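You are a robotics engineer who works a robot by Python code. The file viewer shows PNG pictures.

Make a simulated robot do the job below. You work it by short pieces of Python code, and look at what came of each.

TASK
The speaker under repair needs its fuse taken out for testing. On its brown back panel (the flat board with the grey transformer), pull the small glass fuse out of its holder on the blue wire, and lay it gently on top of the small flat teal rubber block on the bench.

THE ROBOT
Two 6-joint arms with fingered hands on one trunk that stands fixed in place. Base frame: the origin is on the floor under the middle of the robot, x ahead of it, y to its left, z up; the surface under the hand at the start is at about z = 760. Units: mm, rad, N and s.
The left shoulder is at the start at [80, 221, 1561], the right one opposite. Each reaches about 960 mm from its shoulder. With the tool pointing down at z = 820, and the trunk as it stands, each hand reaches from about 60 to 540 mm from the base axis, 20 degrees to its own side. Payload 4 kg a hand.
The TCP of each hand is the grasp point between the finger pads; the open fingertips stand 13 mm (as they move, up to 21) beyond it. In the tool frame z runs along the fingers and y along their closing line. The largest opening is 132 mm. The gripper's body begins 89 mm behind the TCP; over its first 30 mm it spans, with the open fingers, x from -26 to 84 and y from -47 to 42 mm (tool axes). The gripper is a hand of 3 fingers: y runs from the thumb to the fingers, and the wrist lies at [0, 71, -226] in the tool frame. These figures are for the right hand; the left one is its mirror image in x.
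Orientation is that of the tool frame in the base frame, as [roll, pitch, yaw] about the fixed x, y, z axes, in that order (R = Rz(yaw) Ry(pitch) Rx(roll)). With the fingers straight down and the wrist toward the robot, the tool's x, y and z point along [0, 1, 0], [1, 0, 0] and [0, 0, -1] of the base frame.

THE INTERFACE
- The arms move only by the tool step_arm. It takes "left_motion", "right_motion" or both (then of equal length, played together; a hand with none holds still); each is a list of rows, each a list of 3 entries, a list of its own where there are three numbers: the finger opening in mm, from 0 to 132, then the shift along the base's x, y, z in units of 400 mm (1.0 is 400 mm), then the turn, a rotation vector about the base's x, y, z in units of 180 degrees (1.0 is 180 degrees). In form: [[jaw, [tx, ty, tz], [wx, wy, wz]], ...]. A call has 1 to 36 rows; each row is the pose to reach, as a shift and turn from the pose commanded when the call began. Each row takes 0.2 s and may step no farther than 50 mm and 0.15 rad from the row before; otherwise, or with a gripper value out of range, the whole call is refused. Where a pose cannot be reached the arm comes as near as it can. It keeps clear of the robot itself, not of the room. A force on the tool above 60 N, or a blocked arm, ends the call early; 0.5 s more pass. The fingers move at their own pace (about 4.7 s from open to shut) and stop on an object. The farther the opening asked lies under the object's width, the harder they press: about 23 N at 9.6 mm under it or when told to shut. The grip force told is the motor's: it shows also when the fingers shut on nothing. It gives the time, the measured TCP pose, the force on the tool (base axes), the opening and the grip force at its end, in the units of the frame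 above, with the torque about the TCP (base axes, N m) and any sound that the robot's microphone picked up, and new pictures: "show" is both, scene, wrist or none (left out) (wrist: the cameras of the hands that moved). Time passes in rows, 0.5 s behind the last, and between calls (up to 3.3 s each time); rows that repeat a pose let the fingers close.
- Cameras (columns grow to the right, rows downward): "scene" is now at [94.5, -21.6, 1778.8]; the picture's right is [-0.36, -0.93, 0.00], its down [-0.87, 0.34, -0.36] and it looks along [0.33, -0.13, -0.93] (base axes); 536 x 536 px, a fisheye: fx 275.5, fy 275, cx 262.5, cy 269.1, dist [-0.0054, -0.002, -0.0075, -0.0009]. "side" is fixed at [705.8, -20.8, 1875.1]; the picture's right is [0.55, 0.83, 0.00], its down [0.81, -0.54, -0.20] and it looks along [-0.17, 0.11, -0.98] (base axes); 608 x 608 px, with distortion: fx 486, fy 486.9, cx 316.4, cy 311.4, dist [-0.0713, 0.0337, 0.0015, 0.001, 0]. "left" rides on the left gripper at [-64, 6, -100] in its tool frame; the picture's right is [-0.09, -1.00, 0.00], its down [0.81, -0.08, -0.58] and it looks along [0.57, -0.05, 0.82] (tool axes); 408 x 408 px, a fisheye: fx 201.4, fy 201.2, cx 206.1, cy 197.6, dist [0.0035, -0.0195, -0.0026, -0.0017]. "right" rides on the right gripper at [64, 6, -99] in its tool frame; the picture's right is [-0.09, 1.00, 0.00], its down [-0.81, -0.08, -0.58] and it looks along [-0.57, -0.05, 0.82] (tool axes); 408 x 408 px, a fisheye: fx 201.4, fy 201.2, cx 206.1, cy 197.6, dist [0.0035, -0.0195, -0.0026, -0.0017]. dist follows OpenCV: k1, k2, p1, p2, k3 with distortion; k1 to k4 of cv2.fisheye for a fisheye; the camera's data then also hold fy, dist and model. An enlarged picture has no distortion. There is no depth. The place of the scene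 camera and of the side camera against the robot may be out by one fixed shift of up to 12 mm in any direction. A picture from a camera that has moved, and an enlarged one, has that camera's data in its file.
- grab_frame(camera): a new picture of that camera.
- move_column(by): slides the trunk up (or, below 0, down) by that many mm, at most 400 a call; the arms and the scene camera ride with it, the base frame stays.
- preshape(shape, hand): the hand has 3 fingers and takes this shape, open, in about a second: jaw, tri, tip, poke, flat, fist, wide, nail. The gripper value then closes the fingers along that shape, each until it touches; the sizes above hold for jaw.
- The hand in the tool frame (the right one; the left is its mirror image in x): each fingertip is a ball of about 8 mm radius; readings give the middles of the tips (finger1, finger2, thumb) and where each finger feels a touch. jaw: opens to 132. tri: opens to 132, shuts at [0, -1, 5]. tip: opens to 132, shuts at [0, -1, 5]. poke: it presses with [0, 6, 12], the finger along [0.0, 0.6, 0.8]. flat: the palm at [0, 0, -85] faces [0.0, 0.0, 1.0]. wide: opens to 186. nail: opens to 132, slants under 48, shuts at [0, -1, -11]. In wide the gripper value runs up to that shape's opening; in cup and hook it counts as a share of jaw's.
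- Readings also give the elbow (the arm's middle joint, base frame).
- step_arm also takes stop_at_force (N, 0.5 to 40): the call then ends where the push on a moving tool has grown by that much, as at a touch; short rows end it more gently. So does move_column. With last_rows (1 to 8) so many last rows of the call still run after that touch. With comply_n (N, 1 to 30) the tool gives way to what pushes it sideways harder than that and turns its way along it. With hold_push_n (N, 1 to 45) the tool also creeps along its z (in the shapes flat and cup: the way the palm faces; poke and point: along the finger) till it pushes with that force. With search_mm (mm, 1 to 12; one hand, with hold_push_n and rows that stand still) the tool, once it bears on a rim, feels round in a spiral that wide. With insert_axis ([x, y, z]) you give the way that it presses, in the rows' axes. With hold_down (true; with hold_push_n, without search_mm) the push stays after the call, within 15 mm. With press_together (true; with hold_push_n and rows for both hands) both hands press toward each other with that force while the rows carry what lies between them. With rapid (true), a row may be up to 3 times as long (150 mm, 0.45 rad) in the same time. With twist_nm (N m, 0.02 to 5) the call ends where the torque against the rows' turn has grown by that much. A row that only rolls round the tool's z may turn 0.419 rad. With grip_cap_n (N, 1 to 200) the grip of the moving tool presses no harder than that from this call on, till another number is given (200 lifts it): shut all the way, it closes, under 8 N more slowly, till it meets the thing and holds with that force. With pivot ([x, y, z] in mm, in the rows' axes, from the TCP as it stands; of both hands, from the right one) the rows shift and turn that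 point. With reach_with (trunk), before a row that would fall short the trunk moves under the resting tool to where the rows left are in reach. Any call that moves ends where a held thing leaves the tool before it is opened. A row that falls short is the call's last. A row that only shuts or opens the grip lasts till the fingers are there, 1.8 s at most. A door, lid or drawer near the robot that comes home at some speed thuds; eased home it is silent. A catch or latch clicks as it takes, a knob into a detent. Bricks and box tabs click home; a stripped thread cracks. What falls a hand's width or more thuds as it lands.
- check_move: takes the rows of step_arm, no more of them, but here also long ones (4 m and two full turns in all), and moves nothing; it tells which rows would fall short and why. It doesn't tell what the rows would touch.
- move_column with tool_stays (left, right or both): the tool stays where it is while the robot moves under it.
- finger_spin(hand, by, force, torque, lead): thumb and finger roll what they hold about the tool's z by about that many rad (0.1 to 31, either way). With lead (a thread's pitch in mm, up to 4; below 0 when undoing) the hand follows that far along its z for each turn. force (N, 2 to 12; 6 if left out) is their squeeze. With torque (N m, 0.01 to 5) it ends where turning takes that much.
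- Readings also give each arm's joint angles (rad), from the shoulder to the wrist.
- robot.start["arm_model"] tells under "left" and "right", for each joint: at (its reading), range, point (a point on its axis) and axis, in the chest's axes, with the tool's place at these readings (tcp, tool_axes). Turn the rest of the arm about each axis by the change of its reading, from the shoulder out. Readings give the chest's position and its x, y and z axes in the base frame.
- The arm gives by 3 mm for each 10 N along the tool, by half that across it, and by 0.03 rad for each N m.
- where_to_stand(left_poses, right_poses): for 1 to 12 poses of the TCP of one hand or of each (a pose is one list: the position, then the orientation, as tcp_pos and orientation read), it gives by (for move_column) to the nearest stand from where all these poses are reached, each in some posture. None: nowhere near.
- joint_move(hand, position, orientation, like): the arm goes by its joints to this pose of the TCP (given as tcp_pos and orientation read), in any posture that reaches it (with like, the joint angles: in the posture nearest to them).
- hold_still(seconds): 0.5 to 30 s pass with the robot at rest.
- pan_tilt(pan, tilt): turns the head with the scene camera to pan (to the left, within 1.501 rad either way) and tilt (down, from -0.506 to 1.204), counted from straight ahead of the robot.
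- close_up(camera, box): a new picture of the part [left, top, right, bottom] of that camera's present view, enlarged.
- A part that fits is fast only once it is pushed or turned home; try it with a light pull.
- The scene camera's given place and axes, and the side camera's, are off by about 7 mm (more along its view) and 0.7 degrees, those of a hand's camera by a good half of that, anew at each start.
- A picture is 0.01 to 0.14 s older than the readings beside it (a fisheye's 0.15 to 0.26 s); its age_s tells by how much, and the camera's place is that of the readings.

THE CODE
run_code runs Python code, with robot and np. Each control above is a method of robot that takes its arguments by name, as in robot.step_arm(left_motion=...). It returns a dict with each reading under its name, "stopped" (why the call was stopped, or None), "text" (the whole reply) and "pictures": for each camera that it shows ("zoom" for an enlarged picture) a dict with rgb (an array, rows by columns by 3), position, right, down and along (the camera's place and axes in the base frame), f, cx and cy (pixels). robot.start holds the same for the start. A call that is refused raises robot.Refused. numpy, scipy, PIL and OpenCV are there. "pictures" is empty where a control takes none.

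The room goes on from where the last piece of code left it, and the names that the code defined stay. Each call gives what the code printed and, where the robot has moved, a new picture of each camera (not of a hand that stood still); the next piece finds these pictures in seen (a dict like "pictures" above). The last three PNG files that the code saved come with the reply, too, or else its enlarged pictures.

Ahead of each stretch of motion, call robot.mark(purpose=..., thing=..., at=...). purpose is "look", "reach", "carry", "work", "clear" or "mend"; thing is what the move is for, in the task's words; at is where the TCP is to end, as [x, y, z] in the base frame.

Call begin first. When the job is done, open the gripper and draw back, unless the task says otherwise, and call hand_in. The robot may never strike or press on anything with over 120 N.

Request:
begin()

```text
The code runs in /workdir/runs/start0.
time: 0.0
left_tcp_pos: [442.9, 594.3, 960.6]
left_orientation: [-3.139, 0.002, 1.571]
left_contact_force: [0.3, 0.6, 0.5]
left_ft_torque: [0.06, 0.02, -0.01]
left_opening: 131.7
left_grasp_force: 0.0
left_shape: jaw
left_fingertips: [[-11.8, 73.9, 4.8], [12.3, 73.9, 5.6], [-0.1, -74.7, 4.5]]
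left_joint angles: [0.714, 0.564, 0.0, 0.895, -0.475, -1.979, -0.787]
left_elbow: [257.4, 372.8, 1263.9]
right_tcp_pos: [608.7, -301.4, 960.8]
right_orientation: [-3.141, 0.0, 1.57]
right_contact_force: [0.4, 0.9, 0.9]
right_ft_torque: [-0.02, -0.02, -0.02]
right_opening: 131.8
right_grasp_force: 0.1
right_shape: jaw
right_fingertips: [[12.9, 73.9, 4.4], [-11.7, 73.9, 5.2], [-0.5, -75.3, 3.1]]
right_joint angles: [0.134, 0.731, 0.0, 0.6, -0.096, -2.021, -0.145]
right_elbow: [357.9, -257.8, 1310.4]
trunk travel left (down, up): [-813.0, 27.0]
chest position: [4.7, 0.0, 1560.6]
chest axes: [[1.0, 0.0, -0.0031], [0.0, 1.0, -0.0008], [0.0031, 0.0008, 1.0]]
head pan, tilt: [-0.37, 1.201]
at 0 s; pictures: scene, right, left, side
```

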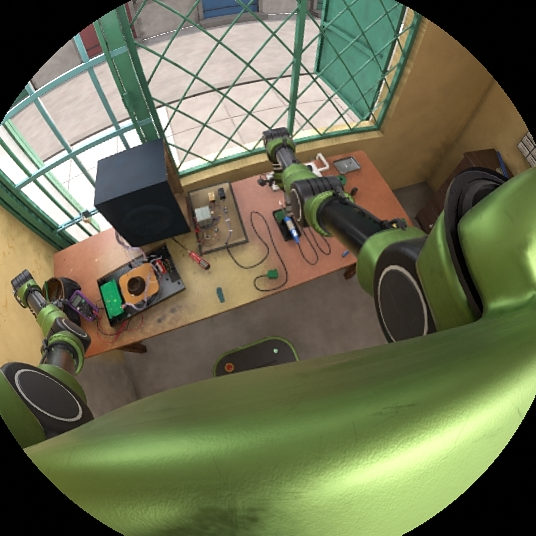

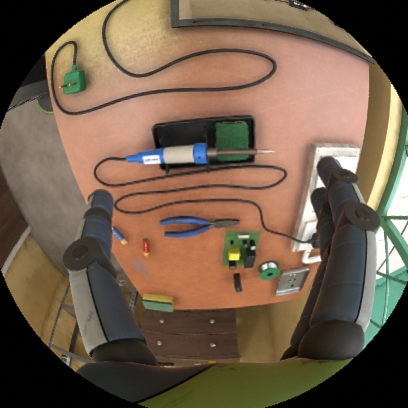

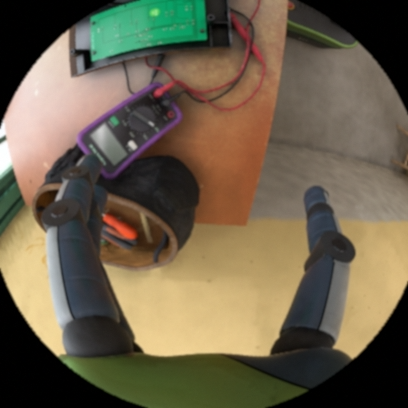

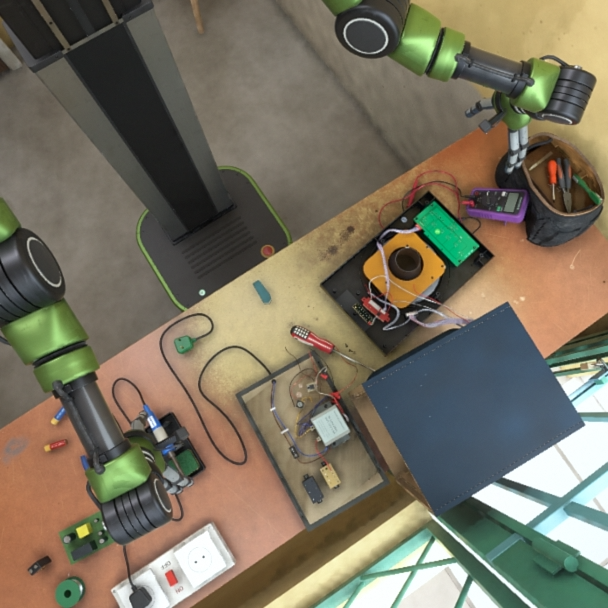

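```python
from PIL import Image
a=robot.close_up(camera="side", box=[230,350,410,530])
b=robot.close_up(camera="side", box=[265,420,335,490])
c=robot.close_up(camera="scene", box=[180,175,260,255])
for n,r in zip("abc",(a,b,c)):
    p=r['pictures']['zoom']; print(p['rgb'].shape,{k:v for k,v in p.items() if k!='rgb'})
    Image.fromarray(p['rgb']).save(n+'.png')
print(robot.start.keys()); print(robot.start['arm_model'])
```

```text
(608, 608, 3) {'position': array([ 705.8,  -20.8, 1875.1]), 'right': array([0.5546, 0.8321, 0.    ]), 'down': array([ 0.8149, -0.5432, -0.2023]), 'along': array([-0.1683,  0.1122, -0.9793]), 'f': 1618.0, 'cx': 292.1, 'cy': -128.5, 'age_s': 0.105}
(608, 608, 3) {'position': array([ 705.8,  -20.8, 1875.1]), 'right': array([0.5546, 0.8321, 0.    ]), 'down': array([ 0.8149, -0.5432, -0.2023]), 'along': array([-0.1683,  0.1122, -0.9793]), 'f': 4157.7, 'cx': 446.4, 'cy': -929.7, 'age_s': 0.105}
(536, 536, 3) {'position': array([  94.5,  -21.6, 1778.8]), 'right': array([-0.3618, -0.9323,  0.0018]), 'down': array([-0.87  ,  0.3369, -0.3599]), 'along': array([ 0.3349, -0.1318, -0.933 ]), 'f': 1688.9, 'cx': 547.9, 'cy': 622.3, 'age_s': 0.201}
dict_keys(['stopped', 'text', 'time', 'left_tcp_pos', 'left_orientation', 'left_contact_force', 'left_ft_torque', 'left_opening', 'left_grasp_force', 'left_shape', 'left_fingertips', 'left_joint angles', 'left_elbow', 'right_tcp_pos', 'right_orientation', 'right_contact_force', 'right_ft_torque', 'right_opening', 'right_grasp_force', 'right_shape', 'right_fingertips', 'right_joint angles', 'right_elbow', 'trunk travel left (down, up)', 'chest position', 'chest axes', 'head pan, tilt', 'pictures', 'arm_model'])
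{'left': {'at': [0.71367, 0.56409, 0.0, 0.89518, -0.47438, -1.97833, -0.78732], 'range': [[-1.8675, 1.8675], [-1.15192, 2.16421], [0.0, 0.0], [0.03491, 2.56563], [-2.86234, 2.86234], [-2.00713, 2.00713], [-3.00197, 3.00197]], 'point': [[74.8, 219.6, 104.2], [75.1, 219.6, 0.5], [120.9, 259.1, -94.4], [251.8, 372.1, -295.4], [331.0, 440.6, -345.0], [505.8, 591.9, -370.2], [461.1, 591.9, -424.1]], 'axis': [[-0.0031, -0.0008, 1.0], [0.6546, -0.7559, 0.0015], [0.0, 0.0, 0.0], [0.6546, -0.7559, 0.0015], [-0.7516, -0.6507, 0.1084], [0.5453, -0.7054, -0.4529], [0.6387, -0.0003, 0.7695]], 'slides': [False, False, False, False, False, False, False], 'tcp': [436.3, 592.0, -596.2], 'tool_axes': [[-0.0003, 1.0, 0.0006], [1.0, 0.0003, 0.0054], [0.0054, 0.0006, -1.0]]}, 'right': {'at': [0.13491, 0.73112, 0.0, 0.60057, -0.09599, -2.02161, -0.14556], 'range': [[-1.8675, 1.8675], [-1.15192, 2.16421], [0.0, 0.0], [0.03491, 2.56563], [-2.86234, 2.86234], [-2.00713, 2.00713], [-3.00197, 3.00197]], 'point': [[74.8, -222.1, 103.8], [75.1, -222.0, 0.2], [149.8, -232.1, -83.3], [352.0, -259.3, -252.8], [448.7, -272.3, -315.2], [672.7, -302.7, -369.6], [628.0, -302.6, -423.5]], 'axis': [[0.0031, 0.0008, -1.0], [-0.1345, -0.9909, -0.0012], [0.0, 0.0, 0.0], [-0.1345, -0.9909, -0.0012], [0.9635, -0.1305, -0.2339], [-0.1117, -0.9895, 0.0919], [-0.6389, 0.0006, -0.7693]], 'slides': [False, False, False, False, False, False, False], 'tcp': [603.2, -302.5, -595.6], 'tool_axes': [[0.0001, 1.0, 0.0008], [1.0, -0.0001, 0.005], [0.005, 0.0008, -1.0]]}}
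at 0 s; pictures: a.png, b.png, c.png
```

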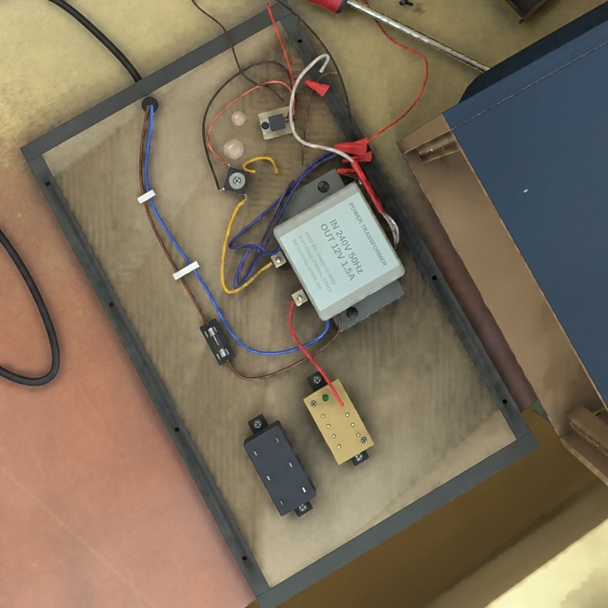

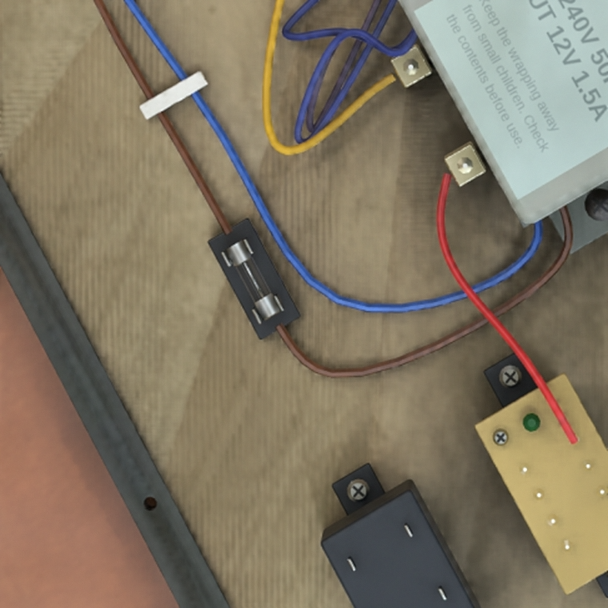

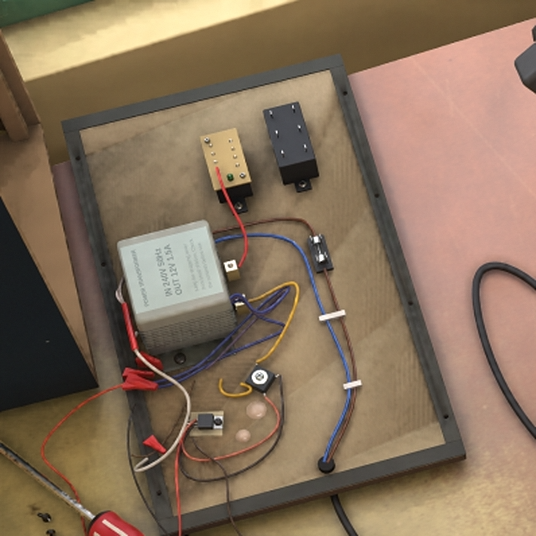

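```python
import cv2
def zoom(cam,box,name):
    p=robot.close_up(camera=cam, box=[float(b) for b in box])['pictures']['zoom']
    Image.fromarray(p['rgb']).save(name+'.png'); return p
zs1=zoom('side',[282,440,306,464],'a')
zc1=zoom('scene',[217,204,237,224],'b')
zs2=zoom('side',[242,272,282,312],'c')
for p in (zs1,zc1,zs2): print({k:v for k,v in p.items() if k!='rgb'})
```

```text
{'position': array([ 705.8,  -20.8, 1875.1]), 'right': array([0.5546, 0.8321, 0.    ]), 'down': array([ 0.8149, -0.5432, -0.2023]), 'along': array([-0.1683,  0.1122, -0.9793]), 'f': 7098.6, 'cx': 634.1, 'cy': -1755.6, 'age_s': 0.105}
{'position': array([  94.5,  -21.6, 1778.8]), 'right': array([-0.3618, -0.9323,  0.0018]), 'down': array([-0.87  ,  0.3369, -0.3599]), 'along': array([ 0.3349, -0.1318, -0.933 ]), 'f': 1999.5, 'cx': 531.5, 'cy': 677.5, 'age_s': 0.201}
{'position': array([ 705.8,  -20.8, 1875.1]), 'right': array([0.5546, 0.8321, 0.    ]), 'down': array([ 0.8149, -0.5432, -0.2023]), 'along': array([-0.1683,  0.1122, -0.9793]), 'f': 7098.6, 'cx': 1100.1, 'cy': 587.4, 'age_s': 0.105}
at 0 s; pictures: a.png, b.png, c.png
```

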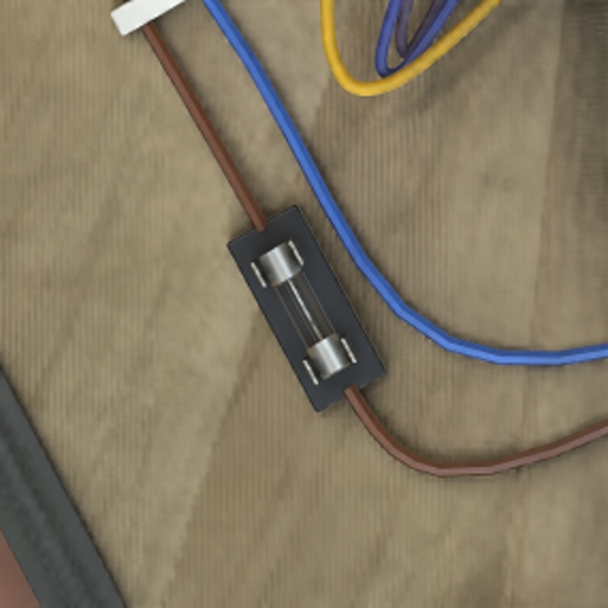

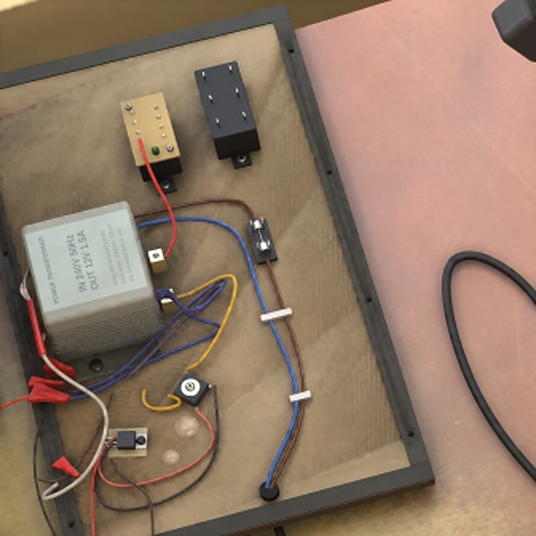

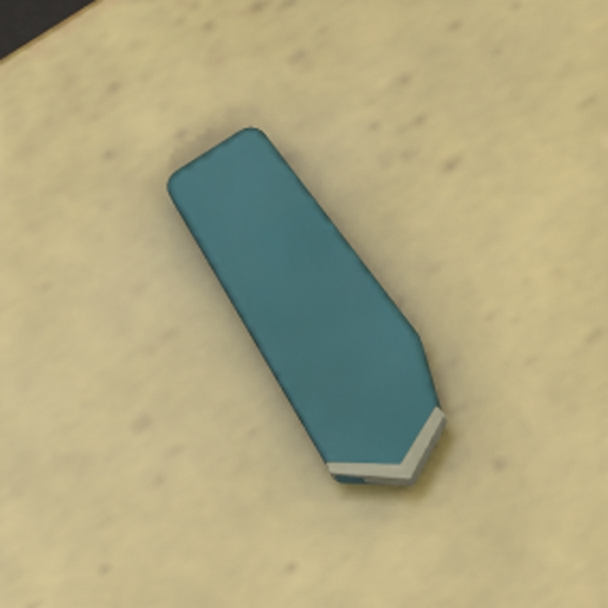

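```python
zc2=zoom('scene',[200,275,240,315],'a')
def ray(p,u,v):
    d=np.array(p['along'])+np.array(p['right'])*(u-p['cx'])/p['f']+np.array(p['down'])*(v-p['cy'])/p['f']
    return np.array(p['position'],float), d/np.linalg.norm(d)
def tri(*rs):
    A=np.zeros((3,3));b=np.zeros(3)
    for o,d in rs:
        M=np.eye(3)-np.outer(d,d);A+=M;b+=M@o
    x=np.linalg.solve(A,b)
    return x,[np.linalg.norm(np.cross(x-o,d)) for o,d in rs]
def onz(r,z):
    o,d=r; return o+d*(z-o[2])/d[2]
def proj(p,X):
    d=np.array(X)-p['position']; z=d@p['along']
    return np.array([p['cx']+p['f']*(d@p['right'])/z,p['cy']+p['f']*(d@p['down'])/z])
print(tri(ray(zs1,304,310),ray(zc1,261,235)))
for z in (770,780,790): print(z,onz(ray(zs1,280,263),z),onz(ray(zs1,329,357),z))
Image.fromarray(zc1['rgb'][195:285,215:305]).resize((900,900),Image.BICUBIC).save('b.png')
pa=a['pictures']['zoom'];pc=c['pictures']['zoom']
print('grommet',tri(ray(pa,149,103),ray(pc,326,465)))
print('tie1',tri(ray(pa,147,197),ray(pc,352,384)))
print('tie2',tri(ray(pa,186,270),ray(pc,332,315)))
print('corner',tri(ray(pa,21,150),ray(pc,466,445)))
print('led',tri(ray(pa,325,398),ray(pc,230,177)))
print('trafo',tri(ray(pa,325,319),ray(pc,205,221)))
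print('black',tri(ray(pa,282,515),ray(pc,297,102)))
```

```text
(array([ 749.9964678 , -110.28897796,  807.90733772]), [np.float64(2.5583082188307418), np.float64(2.5583082188307253)])
770 [ 743.91966616 -110.09169739  770.        ] [ 759.36313819 -111.40232481  770.        ]
780 [ 743.57472302 -109.28370085  780.        ] [ 758.87844778 -110.58246847  780.        ]
790 [ 743.22977988 -108.47570431  790.        ] [ 758.39375736 -109.76261212  790.        ]
grommet (array([598.3953139 , -64.16018838, 800.56559091]), [np.float64(1.6745134694713775), np.float64(1.6745134694713675)])
tie1 (array([648.72725163, -98.48334797, 799.84062464]), [np.float64(2.094464393232318), np.float64(2.0944643932323244)])
tie2 (array([ 701.62468678, -102.49881785,  802.09036267]), [np.float64(2.295198044967915), np.float64(2.295198044967845)])
corner (array([ 577.85219474, -151.4104813 ,  803.45529723]), [np.float64(3.023454007011169), np.float64(3.0234540070111713)])
led (array([814.53886727, -70.85408681, 824.08316286]), [np.float64(2.1451366405756715), np.float64(2.1451366405756596)])
trafo (array([773.98811113, -44.19856259, 842.1487132 ]), [np.float64(2.3287124495070866), np.float64(2.328712449507106)])
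black (array([ 856.89318904, -131.6488807 ,  823.81437382]), [np.float64(2.675076216231318), np.float64(2.6750762162313113)])
at 0 s; pictures: a.png, b.png
```

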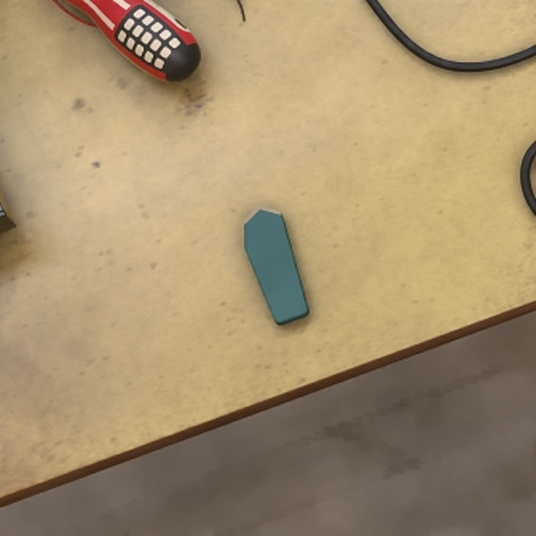

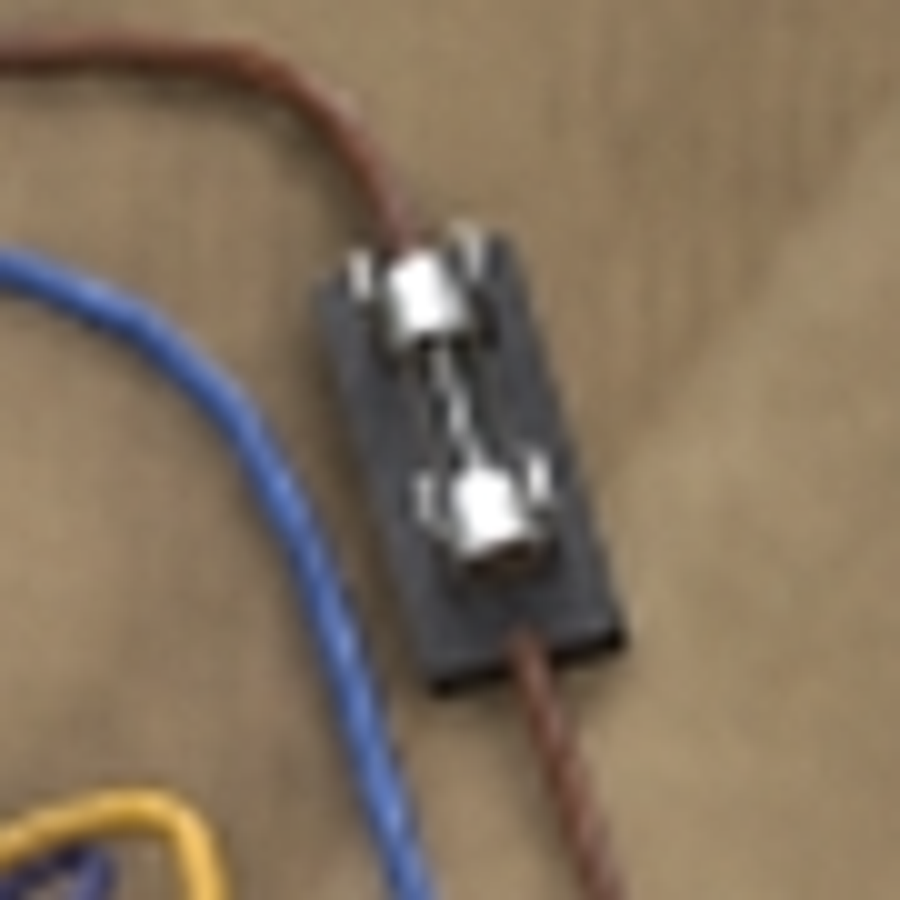

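```python
print('block tip',tri(ray(zs2,409,478),ray(zc2,262,208)))
print('block c1',tri(ray(zs2,170,182),ray(zc2,308,310)))
print('block c2',tri(ray(zs2,257,129),ray(zc2,277,320)))
print('block c3',tri(ray(zs2,420,337),ray(zc2,245,248)))
zr1=zoom('right',[290,140,390,240],'a')
zr2=zoom('right',[55,175,145,265],'b')
zl=zoom('side',[455,80,555,180],'c')
from scipy.spatial.transform import Rotation as Ro
for yaw in (0,np.pi,np.pi/2,-np.pi/2):
    o=[np.pi,0,yaw]
    try:
        r=robot.where_to_stand(right_poses=[[750,-110,785]+o,[750,-110,880]+o,[440,30,770]+o,[440,30,860]+o])
        print(yaw,r['text'])
    except robot.Refused as e: print(e)
```

```text
block tip (array([443.05866191,  21.82037137, 782.91484676]), [np.float64(1.6399725152473517), np.float64(1.6399725152473652)])
block c1 (array([382.03209131,  16.33449542, 785.23350026]), [np.float64(1.3752469213162488), np.float64(1.3752469213162577)])
block c2 (array([382.55901543,  32.53396044, 785.97755564]), [np.float64(1.2755657288020457), np.float64(1.2755657288020807)])
block c3 (array([425.14567052,  36.02949186, 784.43041467]), [np.float64(1.1034016139605762), np.float64(1.1034016139605787)])
0 by: None
3.141592653589793 by: None
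1.5707963267948966 by: None
-1.5707963267948966 by: -400.0
at 0 s; pictures: scene, side, a.png, b.png, c.png
```

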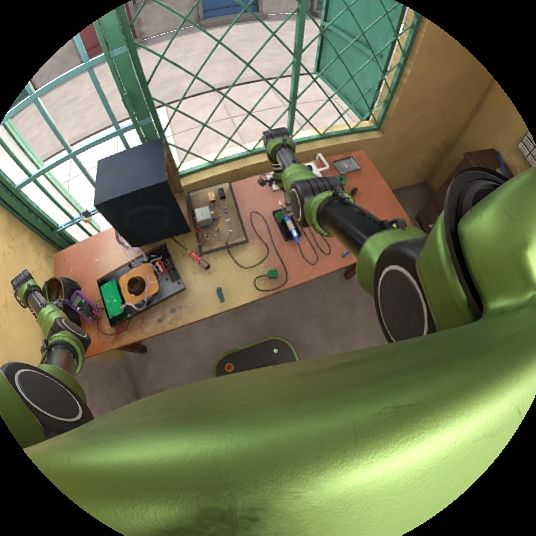

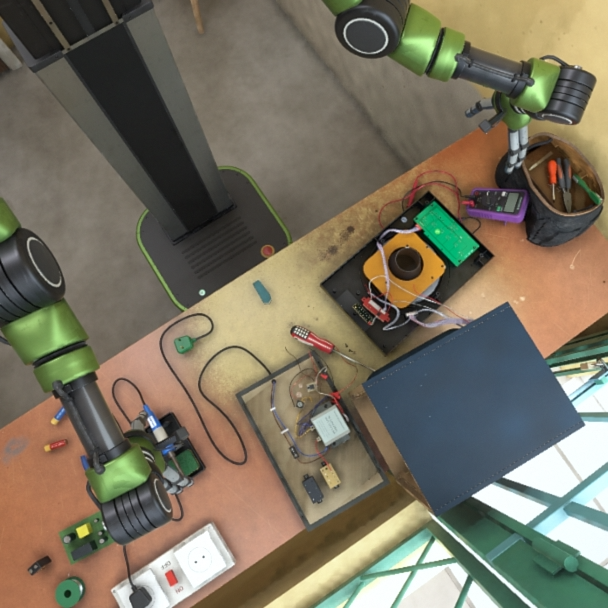

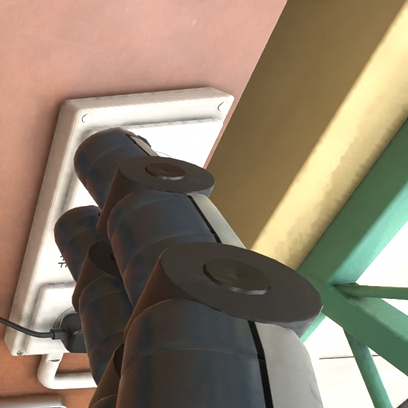

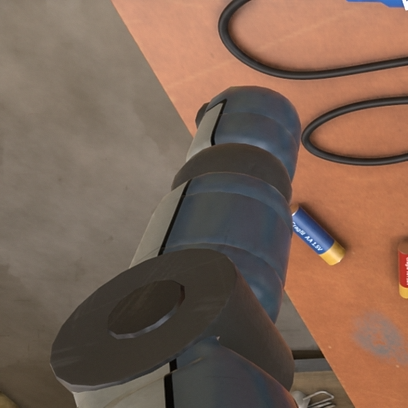

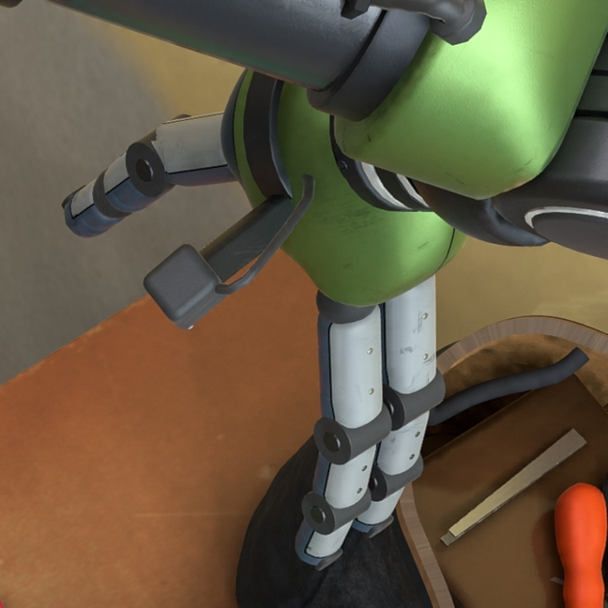

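```python
from scipy.optimize import least_squares
AM=robot.start['arm_model']
def fk(q,hand='right',all=False):
    m=AM[hand]; R=np.eye(3); t=np.zeros(3); pts=[]
    for i in range(7):
        ax=np.array(m['axis'][i]); p=np.array(m['point'][i]); pts.append(R@p+t)
        if np.linalg.norm(ax)<.5: continue
        Ri=Ro.from_rotvec(ax/np.linalg.norm(ax)*(q[i]-m['at'][i])).as_matrix()
        t=R@(p-Ri@p)+t; R=R@Ri
    P=R@np.array(m['tcp'])+t; RR=R@np.array(m['tool_axes']).T
    return (P,RR,np.array(pts)) if all else (P,RR)
CA=np.array(robot.start['chest axes']).T; CP=np.array(robot.start['chest position'])
def ik(P,R,dz,q0,hand='right'):
    m=AM[hand]; idx=[0,1,3,4,5,6]
    lo=np.array([m['range'][i][0] for i in idx]);hi=np.array([m['range'][i][1] for i in idx])
    Pc=CA.T@(np.array(P)-CP-[0,0,dz]); Rc=CA.T@R
    def full(x):
        q=np.zeros(7);q[idx]=x;return q
    def f(x):
        p,r=fk(full(x),hand); return np.r_[(p-Pc),300*Ro.from_matrix(r@Rc.T).as_rotvec()]
    s=least_squares(f,np.clip(np.array(q0)[idx],lo+1e-3,hi-1e-3),bounds=(lo,hi))
    return full(s.x),np.linalg.norm(s.fun)
def RY(yaw): return Ro.from_euler('xyz',[np.pi,0,yaw]).as_matrix()
np.set_printoptions(precision=2,suppress=True,linewidth=160)
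q0=AM['right']['at']
for yaw in (-0.08,np.pi-0.08,np.pi/2-0.08,-np.pi/2-.08):
  for dz in (-100,-150,-200,-250,-300,-350,-400):
    qa,ea=ik([750,-110,780],RY(yaw),dz,q0); qb,eb=ik([420,28,765],RY(yaw),dz,qa)
    print(round(yaw,2),dz,qa,round(ea,1),qb,round(eb,1))
for dz in (-100,-200,-300,-400):
    print(dz,ik(robot.start['left_tcp_pos'],RY(np.pi/2),dz,AM['left']['at'],'left'))
for yaw in (-0.08,np.pi-0.08):
    o=[np.pi,0,yaw]
    for P in ([750,-110,780],[750,-110,880],[420,30,765],[420,30,860]):
        print(yaw,P,robot.where_to_stand(right_poses=[P+o])['text'])
```

```text
-0.08 -100 [-0.07  0.85  0.    0.21  0.82 -0.98  1.27] 73.0 [-0.46  0.71  0.    0.03  1.01 -0.8   1.36] 102.3
-0.08 -150 [-0.07  0.91  0.    0.21  0.79 -1.06  1.33] 49.1 [-0.45  0.78  0.    0.03  0.91 -0.91  1.49] 133.5
-0.08 -200 [-0.07  0.97  0.    0.21  0.76 -1.14  1.4 ] 27.9 [-0.45  0.86  0.    0.03  0.83 -1.02  1.61] 161.5
-0.08 -250 [-0.06  1.04  0.    0.21  0.74 -1.22  1.46] 9.4 [-0.45  0.94  0.    0.03  0.77 -1.12  1.72] 186.4
-0.08 -300 [-0.06  0.96  0.    0.51  0.7  -1.4   1.62] 0.0 [-0.49  0.04  0.    1.95  0.57 -1.56  2.26] 0.0
-0.08 -350 [-0.06  0.92  0.    0.73  0.69 -1.54  1.73] 0.0 [-0.49  0.09  0.    2.05  0.58 -1.68  2.34] 0.0
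-0.08 -400 [-0.06  0.93  0.    0.86  0.69 -1.65  1.82] 0.0 [-0.49  0.16  0.    2.13  0.59 -1.81  2.43] 0.0
3.06 -100 [-0.25  0.87  0.    0.21 -0.67 -1.24 -0.95] 94.6 [-0.75  0.78  0.    0.03 -0.45 -1.47 -0.54] 43.1
3.06 -150 [-0.26  0.93  0.    0.21 -0.66 -1.32 -1.  ] 71.9 [-0.75  0.85  0.    0.03 -0.45 -1.59 -0.58] 70.3
3.06 -200 [-0.26  0.99  0.    0.21 -0.65 -1.4  -1.04] 51.8 [-0.75  0.91  0.    0.03 -0.45 -1.7  -0.62] 95.2
3.06 -250 [-0.26  1.05  0.    0.21 -0.65 -1.48 -1.09] 34.2 [-0.75  0.98  0.    0.03 -0.45 -1.81 -0.66] 117.8
3.06 -300 [-0.26  1.12  0.    0.21 -0.65 -1.56 -1.14] 19.1 [-0.75  1.05  0.    0.03 -0.46 -1.91 -0.71] 138.0
3.06 -350 [-0.26  1.18  0.    0.21 -0.65 -1.64 -1.19] 6.7 [-0.75  1.12  0.    0.03 -0.48 -2.01 -0.76] 155.7
3.06 -400 [-0.26  1.15  0.    0.42 -0.67 -1.79 -1.31] 0.0 [-0.73  1.18  0.    0.03 -0.49 -2.01 -0.83] 173.7
1.49 -100 [-0.14  0.9   0.    0.21  0.14 -1.56  0.19] 125.0 [-0.53  0.79  0.    0.03  0.38 -1.51  0.45] 39.2
1.49 -150 [-0.14  0.96  0.    0.21  0.14 -1.65  0.2 ] 103.9 [-0.53  0.85  0.    0.03  0.38 -1.62  0.49] 66.2
1.49 -200 [-0.14  1.02  0.    0.21  0.15 -1.74  0.21] 85.2 [-0.53  0.92  0.    0.03  0.38 -1.74  0.52] 90.9
1.49 -250 [-0.14  1.08  0.    0.21  0.15 -1.83  0.22] 68.7 [-0.53  0.98  0.    0.03  0.39 -1.84  0.56] 113.4
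1.49 -300 [-0.14  1.14  0.    0.21  0.15 -1.92  0.23] 54.7 [-0.53  1.05  0.    0.03  0.4  -1.95  0.6 ] 133.5
1.49 -350 [-0.14  1.2   0.    0.21  0.16 -2.    0.24] 43.1 [-0.54  1.12  0.    0.03  0.41 -2.01  0.65] 151.8
1.49 -400 [-0.14  1.33  0.    0.08  0.16 -2.01  0.25] 35.3 [-0.56  1.17  0.    0.03  0.43 -2.01  0.72] 172.6
-1.65 -100 [-0.19  0.82  0.    0.21 -0.52 -0.34 -2.44] 37.4 [-0.8   0.7   0.    0.03 -1.03 -0.7  -1.47] 108.3
-1.65 -150 [-0.19  0.88  0.    0.21 -0.42 -0.43 -2.54] 11.0 [-0.8   0.78  0.    0.03 -0.91 -0.8  -1.62] 140.0
-1.65 -200 [-0.19  0.75  0.    0.61 -0.27 -0.7  -2.72] 0.0 [-0.76 -0.03  0.    1.73 -0.53 -1.24 -2.25] 0.0
-1.65 -250 [-0.19  0.7   0.    0.86 -0.22 -0.89 -2.79] 0.0 [-0.76 -0.02  0.    1.86 -0.51 -1.36 -2.32] 0.0
-1.65 -300 [-0.19  0.69  0.    1.02 -0.2  -1.04 -2.83] 0.0 [-0.76  0.02  0.    1.97 -0.5  -1.49 -2.39] 0.0
-1.65 -350 [-0.19  0.7   0.    1.14 -0.19 -1.17 -2.86] 0.0 [-0.76  0.07  0.    2.07 -0.5  -1.62 -2.46] 0.0
-1.65 -400 [-0.19  0.74  0.    1.22 -0.18 -1.29 -2.88] 0.0 [-0.76  0.14  0.    2.15 -0.51 -1.75 -2.54] 0.0
-100 (array([ 0.73,  0.73,  0.  ,  0.78, -0.51, -2.01, -0.87]), np.float64(60.20494644921476))
-200 (array([ 0.71,  1.25,  0.  ,  0.03, -0.47, -2.01, -0.76]), np.float64(93.56991424767679))
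-300 (array([ 0.74,  1.38,  0.  ,  0.03, -0.5 , -2.01, -0.89]), np.float64(125.59028447403102))
-400 (array([ 0.77,  1.52,  0.  ,  0.03, -0.54, -2.01, -1.03]), np.float64(159.24438132563472))
-0.08 [750, -110, 780] by: -500.0
-0.08 [750, -110, 880] by: -400.0
-0.08 [420, 30, 765] by: -200.0
-0.08 [420, 30, 860] by: -100.0
3.061592653589793 [750, -110, 780] by: None
3.061592653589793 [750, -110, 880] by: None
3.061592653589793 [420, 30, 765] by: -100.0
3.061592653589793 [420, 30, 860] by: 0.0
at 0 s; pictures: scene, side
```

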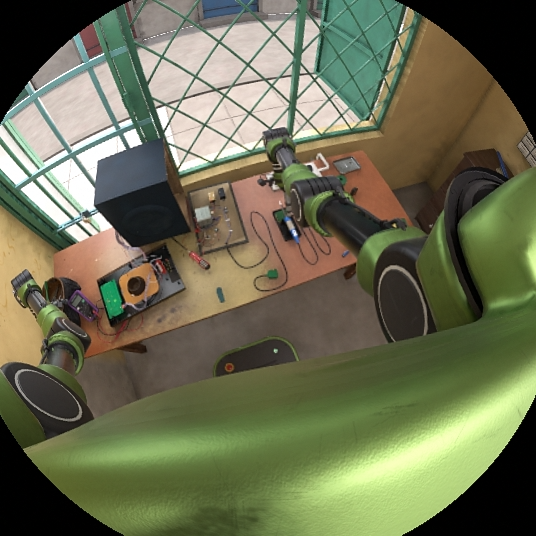

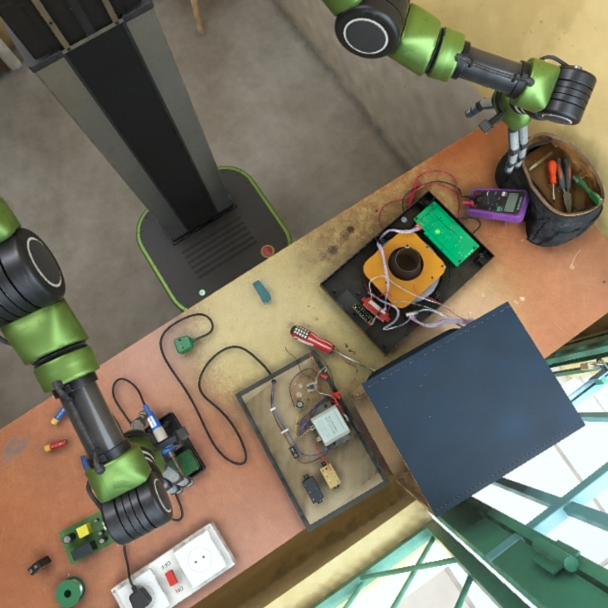

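```python
zr1=zoom('right',[315,148,360,193],'a')
zl=zoom('side',[495,155,525,185],'b')
zl2=zoom('side',[160,460,200,500],'c')
L0=np.array(robot.start['left_tcp_pos'])
for name,R in (('yaw+.9',RY(np.pi/2+.9)),('yaw+1.57',RY(np.pi)),('tilt.6',Ro.from_rotvec([0,-.6,0]).as_matrix()@RY(np.pi/2)),('tiltr.6',Ro.from_rotvec(np.array([.65,-.76,0])*.65).as_matrix()@RY(np.pi/2)),('tiltr.8',Ro.from_rotvec(np.array([.65,-.76,0])*.8).as_matrix()@RY(np.pi/2))):
    q=AM['left']['at']
    for dz in (0,-150,-330,-400):
        q,e=ik(L0+[-30,-30,40],R,dz,q,'left'); print(name,dz,q,round(e,1))
for P,dz in (([660,-150,960],0),([680,-130,960],0),([680,-130,960],-330),([750,-110,860],-330),([750,-110,780],-330),([420,30,860],-330),([420,30,765],-330)):
    print(P,dz,ik(P,RY(-.08),dz,[0,.5,0,1.2,.7,-1.4,1.6]))
```

```text
yaw+.9 0 [ 0.81  0.86  0.    0.34  0.06 -2.01  0.09] 60.5
yaw+.9 -150 [ 0.81  1.18  0.    0.03  0.06 -2.01  0.1 ] 123.3
yaw+.9 -330 [ 0.8   1.4   0.    0.03  0.08 -2.01  0.15] 222.2
yaw+.9 -400 [ 0.79  1.5   0.    0.03  0.09 -2.01  0.18] 255.5
yaw+1.57 0 [ 0.88  0.45  0.    1.1   0.49 -2.01  0.84] 44.7
yaw+1.57 -150 [ 0.84  0.35  0.    1.54  0.61 -2.01  1.11] 143.8
yaw+1.57 -330 [ 0.87  0.46  0.    1.85  1.02 -2.01  1.58] 233.0
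yaw+1.57 -400 [ 0.97  0.65  0.    1.9   1.52 -2.01  2.06] 248.9
tilt.6 0 [ 0.92  0.14  0.    1.63 -0.08 -1.83 -0.94] 0.0
tilt.6 -150 [ 0.93  0.16  0.    1.93 -0.06 -2.01 -0.97] 55.4
tilt.6 -330 [ 0.96  0.2   0.    2.17  0.   -2.01 -0.97] 163.2
tilt.6 -400 [ 0.97  0.26  0.    2.22  0.04 -2.01 -0.95] 203.4
tiltr.6 0 [ 0.71  0.01  0.    1.75 -0.43 -1.67 -0.62] 0.0
tiltr.6 -150 [ 0.71  0.1   0.    2.07 -0.48 -2.01 -0.82] 11.2
tiltr.6 -330 [ 0.74  0.19  0.    2.3  -0.55 -2.01 -1.  ] 108.7
tiltr.6 -400 [ 0.73  0.27  0.    2.34 -0.61 -2.01 -1.07] 145.3
tiltr.8 0 [ 0.71 -0.08  0.    1.79 -0.43 -1.49 -0.54] 0.0
tiltr.8 -150 [ 0.71  0.03  0.    2.14 -0.46 -1.9  -0.73] 0.0
tiltr.8 -330 [ 0.73  0.17  0.    2.36 -0.51 -2.01 -0.93] 75.9
tiltr.8 -400 [ 0.73  0.24  0.    2.41 -0.56 -2.01 -0.99] 113.1
[660, -150, 960] 0 (array([-0.  ,  0.59,  0.  ,  0.84,  0.71, -1.41,  1.54]), np.float64(4.263877070666299e-13))
[680, -130, 960] 0 (array([-0.04,  0.7 ,  0.  ,  0.65,  0.72, -1.33,  1.52]), np.float64(4.397525154491967e-13))
[680, -130, 960] -330 (array([-0.04,  0.83,  0.  ,  1.4 ,  0.78, -2.  ,  2.11]), np.float64(3.629415364405734e-13))
[750, -110, 860] -330 (array([-0.06,  0.94,  0.  ,  0.88,  0.69, -1.67,  1.84]), np.float64(2.1940621954844837e-12))
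[750, -110, 780] -330 (array([-0.06,  0.93,  0.  ,  0.66,  0.69, -1.49,  1.69]), np.float64(2.3154378841192054e-13))
[420, 30, 860] -330 (array([-0.5 ,  0.2 ,  0.  ,  2.15,  0.6 , -1.87,  2.47]), np.float64(2.7197760487058825e-12))
[420, 30, 765] -330 (array([-0.5 ,  0.07,  0.  ,  2.01,  0.57, -1.63,  2.31]), np.float64(1.2318432324267383e-11))
at 0 s; pictures: a.png, b.png, c.png
```

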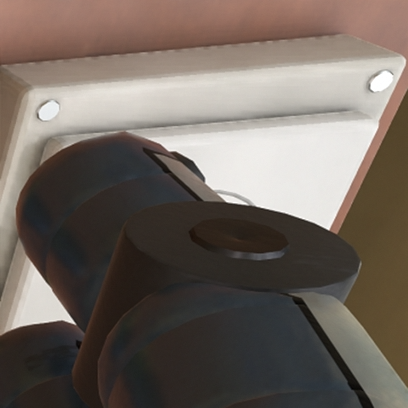

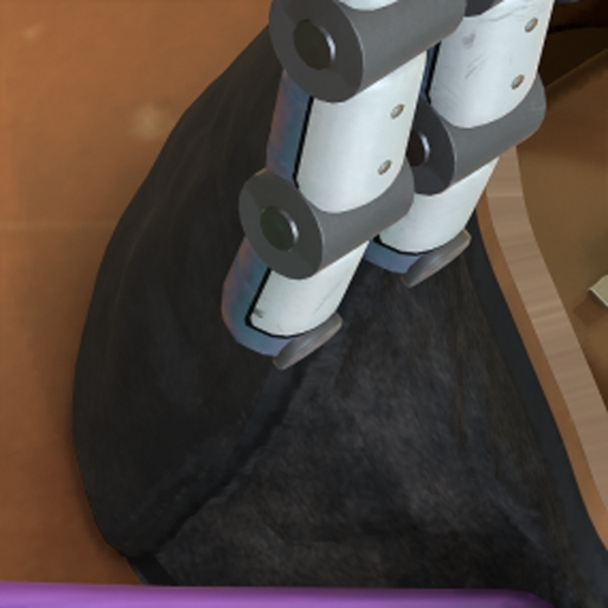

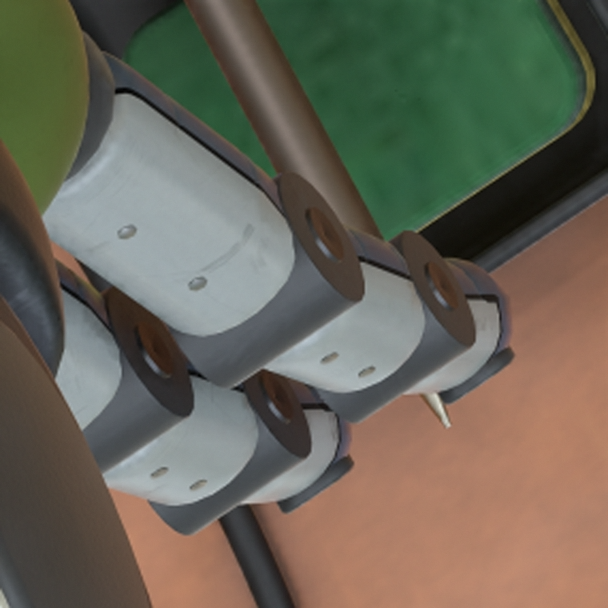

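```python
robot.mark(purpose="reach",thing="glass fuse",at=[750,-110,785])
r=robot.preshape(shape="tip",hand="right"); print(r['text'])
```

```text
time: 0.9
left_tcp_pos: [442.9, 594.6, 960.4]
left_orientation: [-3.139, 0.002, 1.571]
left_contact_force: [-0.3, -0.1, -0.2]
left_ft_torque: [0.0, -0.03, 0.01]
left_opening: 131.7
left_grasp_force: 0.0
left_shape: jaw
left_fingertips: [[-11.8, 73.9, 4.8], [12.3, 73.9, 5.6], [-0.1, -74.7, 4.5]]
left_joint angles: [0.714, 0.567, 0.0, 0.89, -0.475, -1.977, -0.787]
left_elbow: [256.3, 373.9, 1266.0]
right_tcp_pos: [608.3, -301.0, 960.7]
right_orientation: [-3.141, 0.002, 1.57]
right_contact_force: [-0.3, 0.7, -0.4]
right_ft_torque: [-0.01, 0.0, -0.03]
right_opening: 131.8
right_grasp_force: 0.1
right_shape: tip
right_fingertips: [[12.9, 73.9, 4.4], [-11.7, 73.9, 5.2], [-0.5, -75.3, 3.1]]
right_joint angles: [0.134, 0.731, 0.0, 0.6, -0.096, -2.023, -0.145]
right_elbow: [357.9, -257.8, 1310.4]
trunk travel left (down, up): [-813.0, 27.0]
chest position: [4.7, 0.0, 1560.6]
chest axes: [[1.0, 0.0, -0.0031], [0.0, 1.0, -0.0008], [0.0031, 0.0008, 1.0]]
head pan, tilt: [-0.37, 1.201]
at 1 s; pictures: scene, side
```

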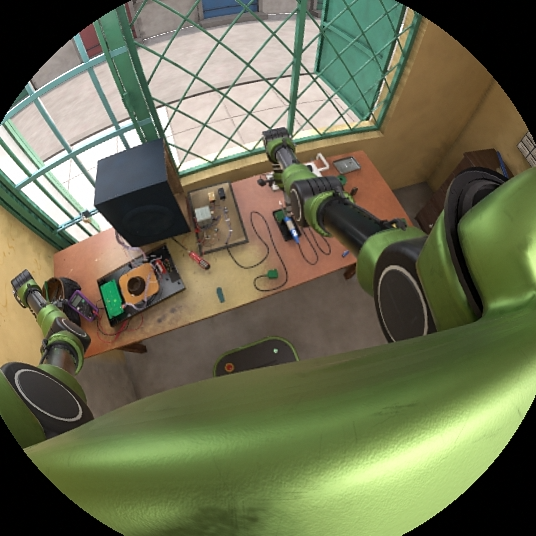

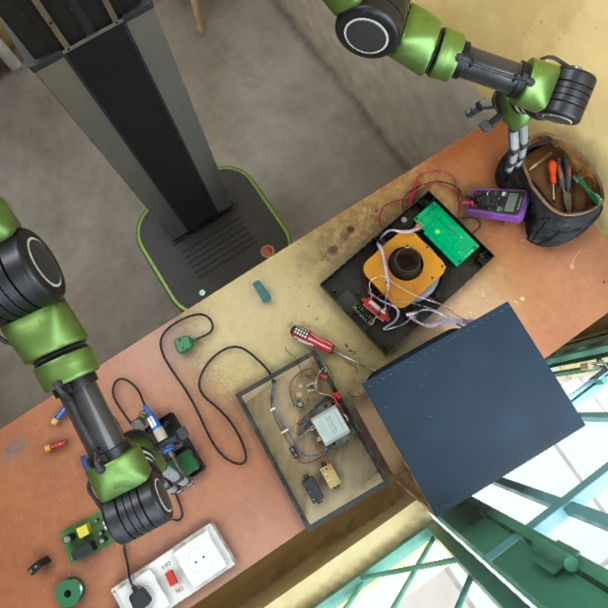

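```python
def rawray(cam,p,u,v):
    if cam=='side':
        K=np.array([[486,0,316.4],[0,486.9,311.4],[0,0,1]]);D=np.array([-0.0713,0.0337,0.0015,0.001,0])
        x,y=cv2.undistortPoints(np.array([[[u,v]]],float),K,D)[0,0]
    else:
        if cam=='scene': K=np.array([[275.5,0,262.5],[0,275,269.1],[0,0,1]]);D=np.array([-0.0054,-0.002,-0.0075,-0.0009])
        else: K=np.array([[201.4,0,206.1],[0,201.2,197.6],[0,0,1]]);D=np.array([0.0035,-0.0195,-0.0026,-0.0017])
        x,y=cv2.fisheye.undistortPoints(np.array([[[u,v]]],float),K,D)[0,0]
    d=np.array(p['along'])+np.array(p['right'])*x+np.array(p['down'])*y
    return np.array(p['position'],float), d/np.linalg.norm(d)
S0=robot.start['pictures']
print('table corner',onz(rawray('left',S0['left'],246,224),760))
print('screwdriver in bag',tri(rawray('left',S0['left'],135,235),rawray('side',S0['side'],552,162)))
for z in (850,880,910): print(z,onz(rawray('left',S0['left'],176,243),z),onz(rawray('side',S0['side'],533,140),z))
print('speaker corner',tri(rawray('scene',S0['scene'],167,179),rawray('side',S0['side'],363,384)))
for P in ([443,594,1010],[450,580,1030],[480,560,1030]):
  for t in (1.1,1.25,1.4):
    R=Ro.from_rotvec(np.array([.65,-.76,0])*t).as_matrix()@RY(np.pi/2)
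    q=[.7,0,0,1.8,-.4,-1.4,-.5]
    for dz in (0,-300,-360):
        q,e=ik(P,R,dz,q,'left'); print(P,t,dz,q,round(e,1),fk(q,'left',True)[2][3]+CP+[0,0,dz])
```

```text
table corner [340.82 797.84 760.  ]
screwdriver in bag (array([538.13, 756.01, 850.97]), [np.float64(0.5011308753872097), np.float64(0.5011308753872011)])
850 [473.28 767.07 850.  ] [468.98 754.86 850.  ]
880 [469.79 733.24 880.  ] [475.91 732.16 880.  ]
910 [466.3  699.41 910.  ] [482.84 709.46 910.  ]
speaker corner (array([ 710.61,   58.18, 1142.81]), [np.float64(1.5191420445490582), np.float64(1.5191420445490558)])
[443, 594, 1010] 1.1 0 [ 0.71 -0.1   0.    1.72 -0.48 -1.13 -0.37] 0.0 [  80.48  219.51 1184.22]
[443, 594, 1010] 1.1 -300 [ 0.71  0.21  0.    2.32 -0.46 -1.95 -0.77] 0.0 [168.   295.5  902.64]
[443, 594, 1010] 1.1 -360 [ 0.72  0.3   0.    2.36 -0.48 -2.01 -0.83] 21.7 [190.63 316.24 854.09]
[443, 594, 1010] 1.25 0 [ 0.72 -0.15  0.    1.68 -0.55 -0.92 -0.23] 0.0 [  67.41  208.15 1184.6 ]
[443, 594, 1010] 1.25 -300 [ 0.72  0.1   0.    2.35 -0.43 -1.75 -0.67] 0.0 [138.41 269.84 892.21]
[443, 594, 1010] 1.25 -360 [ 0.72  0.25  0.    2.41 -0.46 -1.94 -0.76] 0.0 [178.84 305.   847.64]
[443, 594, 1010] 1.4 0 [ 0.72 -0.17  0.    1.61 -0.67 -0.72 -0.04] 0.0 [  60.08  201.77 1185.16]
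[443, 594, 1010] 1.4 -300 [ 0.72 -0.    0.    2.36 -0.43 -1.53 -0.57] 0.0 [109.58 244.81 886.25]
[443, 594, 1010] 1.4 -360 [ 0.72  0.14  0.    2.43 -0.43 -1.72 -0.65] 0.0 [148.01 278.23 835.11]
[450, 580, 1030] 1.1 0 [ 0.67 -0.11  0.    1.78 -0.49 -1.2  -0.35] 0.0 [  77.06  216.83 1184.24]
[450, 580, 1030] 1.1 -300 [ 0.67  0.24  0.    2.35 -0.5  -2.01 -0.78] 3.6 [179.74 298.43 906.37]
[450, 580, 1030] 1.1 -360 [ 0.68  0.31  0.    2.38 -0.52 -2.01 -0.83] 34.5 [197.09 313.45 855.46]
[450, 580, 1030] 1.25 0 [ 0.67 -0.16  0.    1.75 -0.55 -1.   -0.22] 0.0 [  62.18  205.12 1184.91]
[450, 580, 1030] 1.25 -300 [ 0.67  0.14  0.    2.39 -0.47 -1.83 -0.68] 0.0 [151.78 275.78 895.45]
[450, 580, 1030] 1.25 -360 [ 0.67  0.3   0.    2.43 -0.51 -2.01 -0.78] 0.3 [196.2  310.85 854.46]
[450, 580, 1030] 1.4 0 [ 0.67 -0.2   0.    1.69 -0.67 -0.8  -0.04] 0.0 [  53.08  198.04 1185.79]
[450, 580, 1030] 1.4 -300 [ 0.67  0.03  0.    2.4  -0.46 -1.61 -0.57] 0.0 [120.61 251.05 887.76]
[450, 580, 1030] 1.4 -360 [ 0.67  0.18  0.    2.46 -0.47 -1.8  -0.66] 0.0 [164.18 285.28 839.71]
[480, 560, 1030] 1.1 0 [ 0.57 -0.08  0.    1.75 -0.53 -1.24 -0.26] 0.0 [  87.51  224.15 1184.33]
[480, 560, 1030] 1.1 -300 [ 0.57  0.26  0.    2.31 -0.56 -2.01 -0.72] 6.2 [192.1  291.92 908.69]
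[480, 560, 1030] 1.1 -360 [ 0.58  0.32  0.    2.34 -0.58 -2.01 -0.77] 36.0 [211.05 305.26 858.36]
[480, 560, 1030] 1.25 0 [ 0.56 -0.13  0.    1.72 -0.61 -1.05 -0.12] 0.0 [  71.64  214.04 1184.35]
[480, 560, 1030] 1.25 -300 [ 0.56  0.17  0.    2.35 -0.54 -1.85 -0.61] 0.0 [165.64 273.52 898.11]
[480, 560, 1030] 1.25 -360 [ 0.56  0.32  0.    2.39 -0.58 -2.01 -0.72] 1.4 [210.26 301.83 857.22]
[480, 560, 1030] 1.4 0 [ 0.56 -0.16  0.    1.66 -0.74 -0.87  0.07] 0.0 [  61.84  208.03 1184.83]
[480, 560, 1030] 1.4 -300 [ 0.56  0.06  0.    2.36 -0.54 -1.63 -0.5 ] 0.0 [133.51 252.66 889.54]
[480, 560, 1030] 1.4 -360 [ 0.56  0.21  0.    2.42 -0.56 -1.81 -0.61] 0.0 [178.54 280.7  842.56]
at 1 s; pictures: none, as the robot has not moved
```

```python
last=r
def pose(hand,rd=None):
    rd=rd or last
    return np.array(rd[hand+'_tcp_pos'],float),Ro.from_euler('xyz',rd[hand+'_orientation']).as_matrix()
def ease(n): 
    s=np.arange(1,n+1)/n; return 3*s**2-2*s**3
def rows_to(hand,P,R,jaw,n,frm=None):
    P0,R0=frm or pose(hand); w=Ro.from_matrix(R@R0.T).as_rotvec()
    return [[float(jaw),((np.array(P)-P0)*s/400).tolist(),(w*s/np.pi).tolist()] for s in ease(n)]
RL=Ro.from_rotvec(np.array([.65,-.76,0])*1.25).as_matrix()@RY(np.pi/2)
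lm=rows_to('left',[443,594,1005],RL,132,18)
rm=rows_to('right',[640,-125,925],RY(-.085),26,18)
print(robot.check_move(left_motion=lm,right_motion=rm)['text'])
for t in (0,.15,.3,.45):
    R=Ro.from_rotvec([0,-t,0]).as_matrix()@RY(-.085); o=Ro.from_matrix(R).as_euler('xyz').tolist()
    print(t,robot.where_to_stand(right_poses=[[750,-110,785]+o,[750,-110,830]+o])['text'],[ (dz,ik([750,-110,785],R,dz,[0,.5,0,1.2,.7,-1.4,1.6])[0][3].round(2)) for dz in (-200,-250,-300,-350)])
```

```text
every row is in reach
left fingertips at the last pose, as now bent (base frame): [[494.0, 561.0, 1051.0], [485.0, 578.0, 1066.0], [399.0, 620.0, 951.0]]
right fingertips at the last pose, as now bent (base frame): [[645.0, -200.0, 922.0], [621.0, -198.0, 922.0], [645.0, -51.0, 923.0]]
0 by: -500.0 [(-200, np.float64(0.21)), (-250, np.float64(0.21)), (-300, np.float64(0.55)), (-350, np.float64(0.75))]
0.15 by: -500.0 [(-200, np.float64(0.21)), (-250, np.float64(0.68)), (-300, np.float64(0.88)), (-350, np.float64(1.01))]
0.3 by: -500.0 [(-200, np.float64(0.69)), (-250, np.float64(0.93)), (-300, np.float64(1.08)), (-350, np.float64(1.2))]
0.45 by: -500.0 [(-200, np.float64(0.88)), (-250, np.float64(1.08)), (-300, np.float64(1.22)), (-350, np.float64(1.33))]
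at 1 s; pictures: scene, side
```

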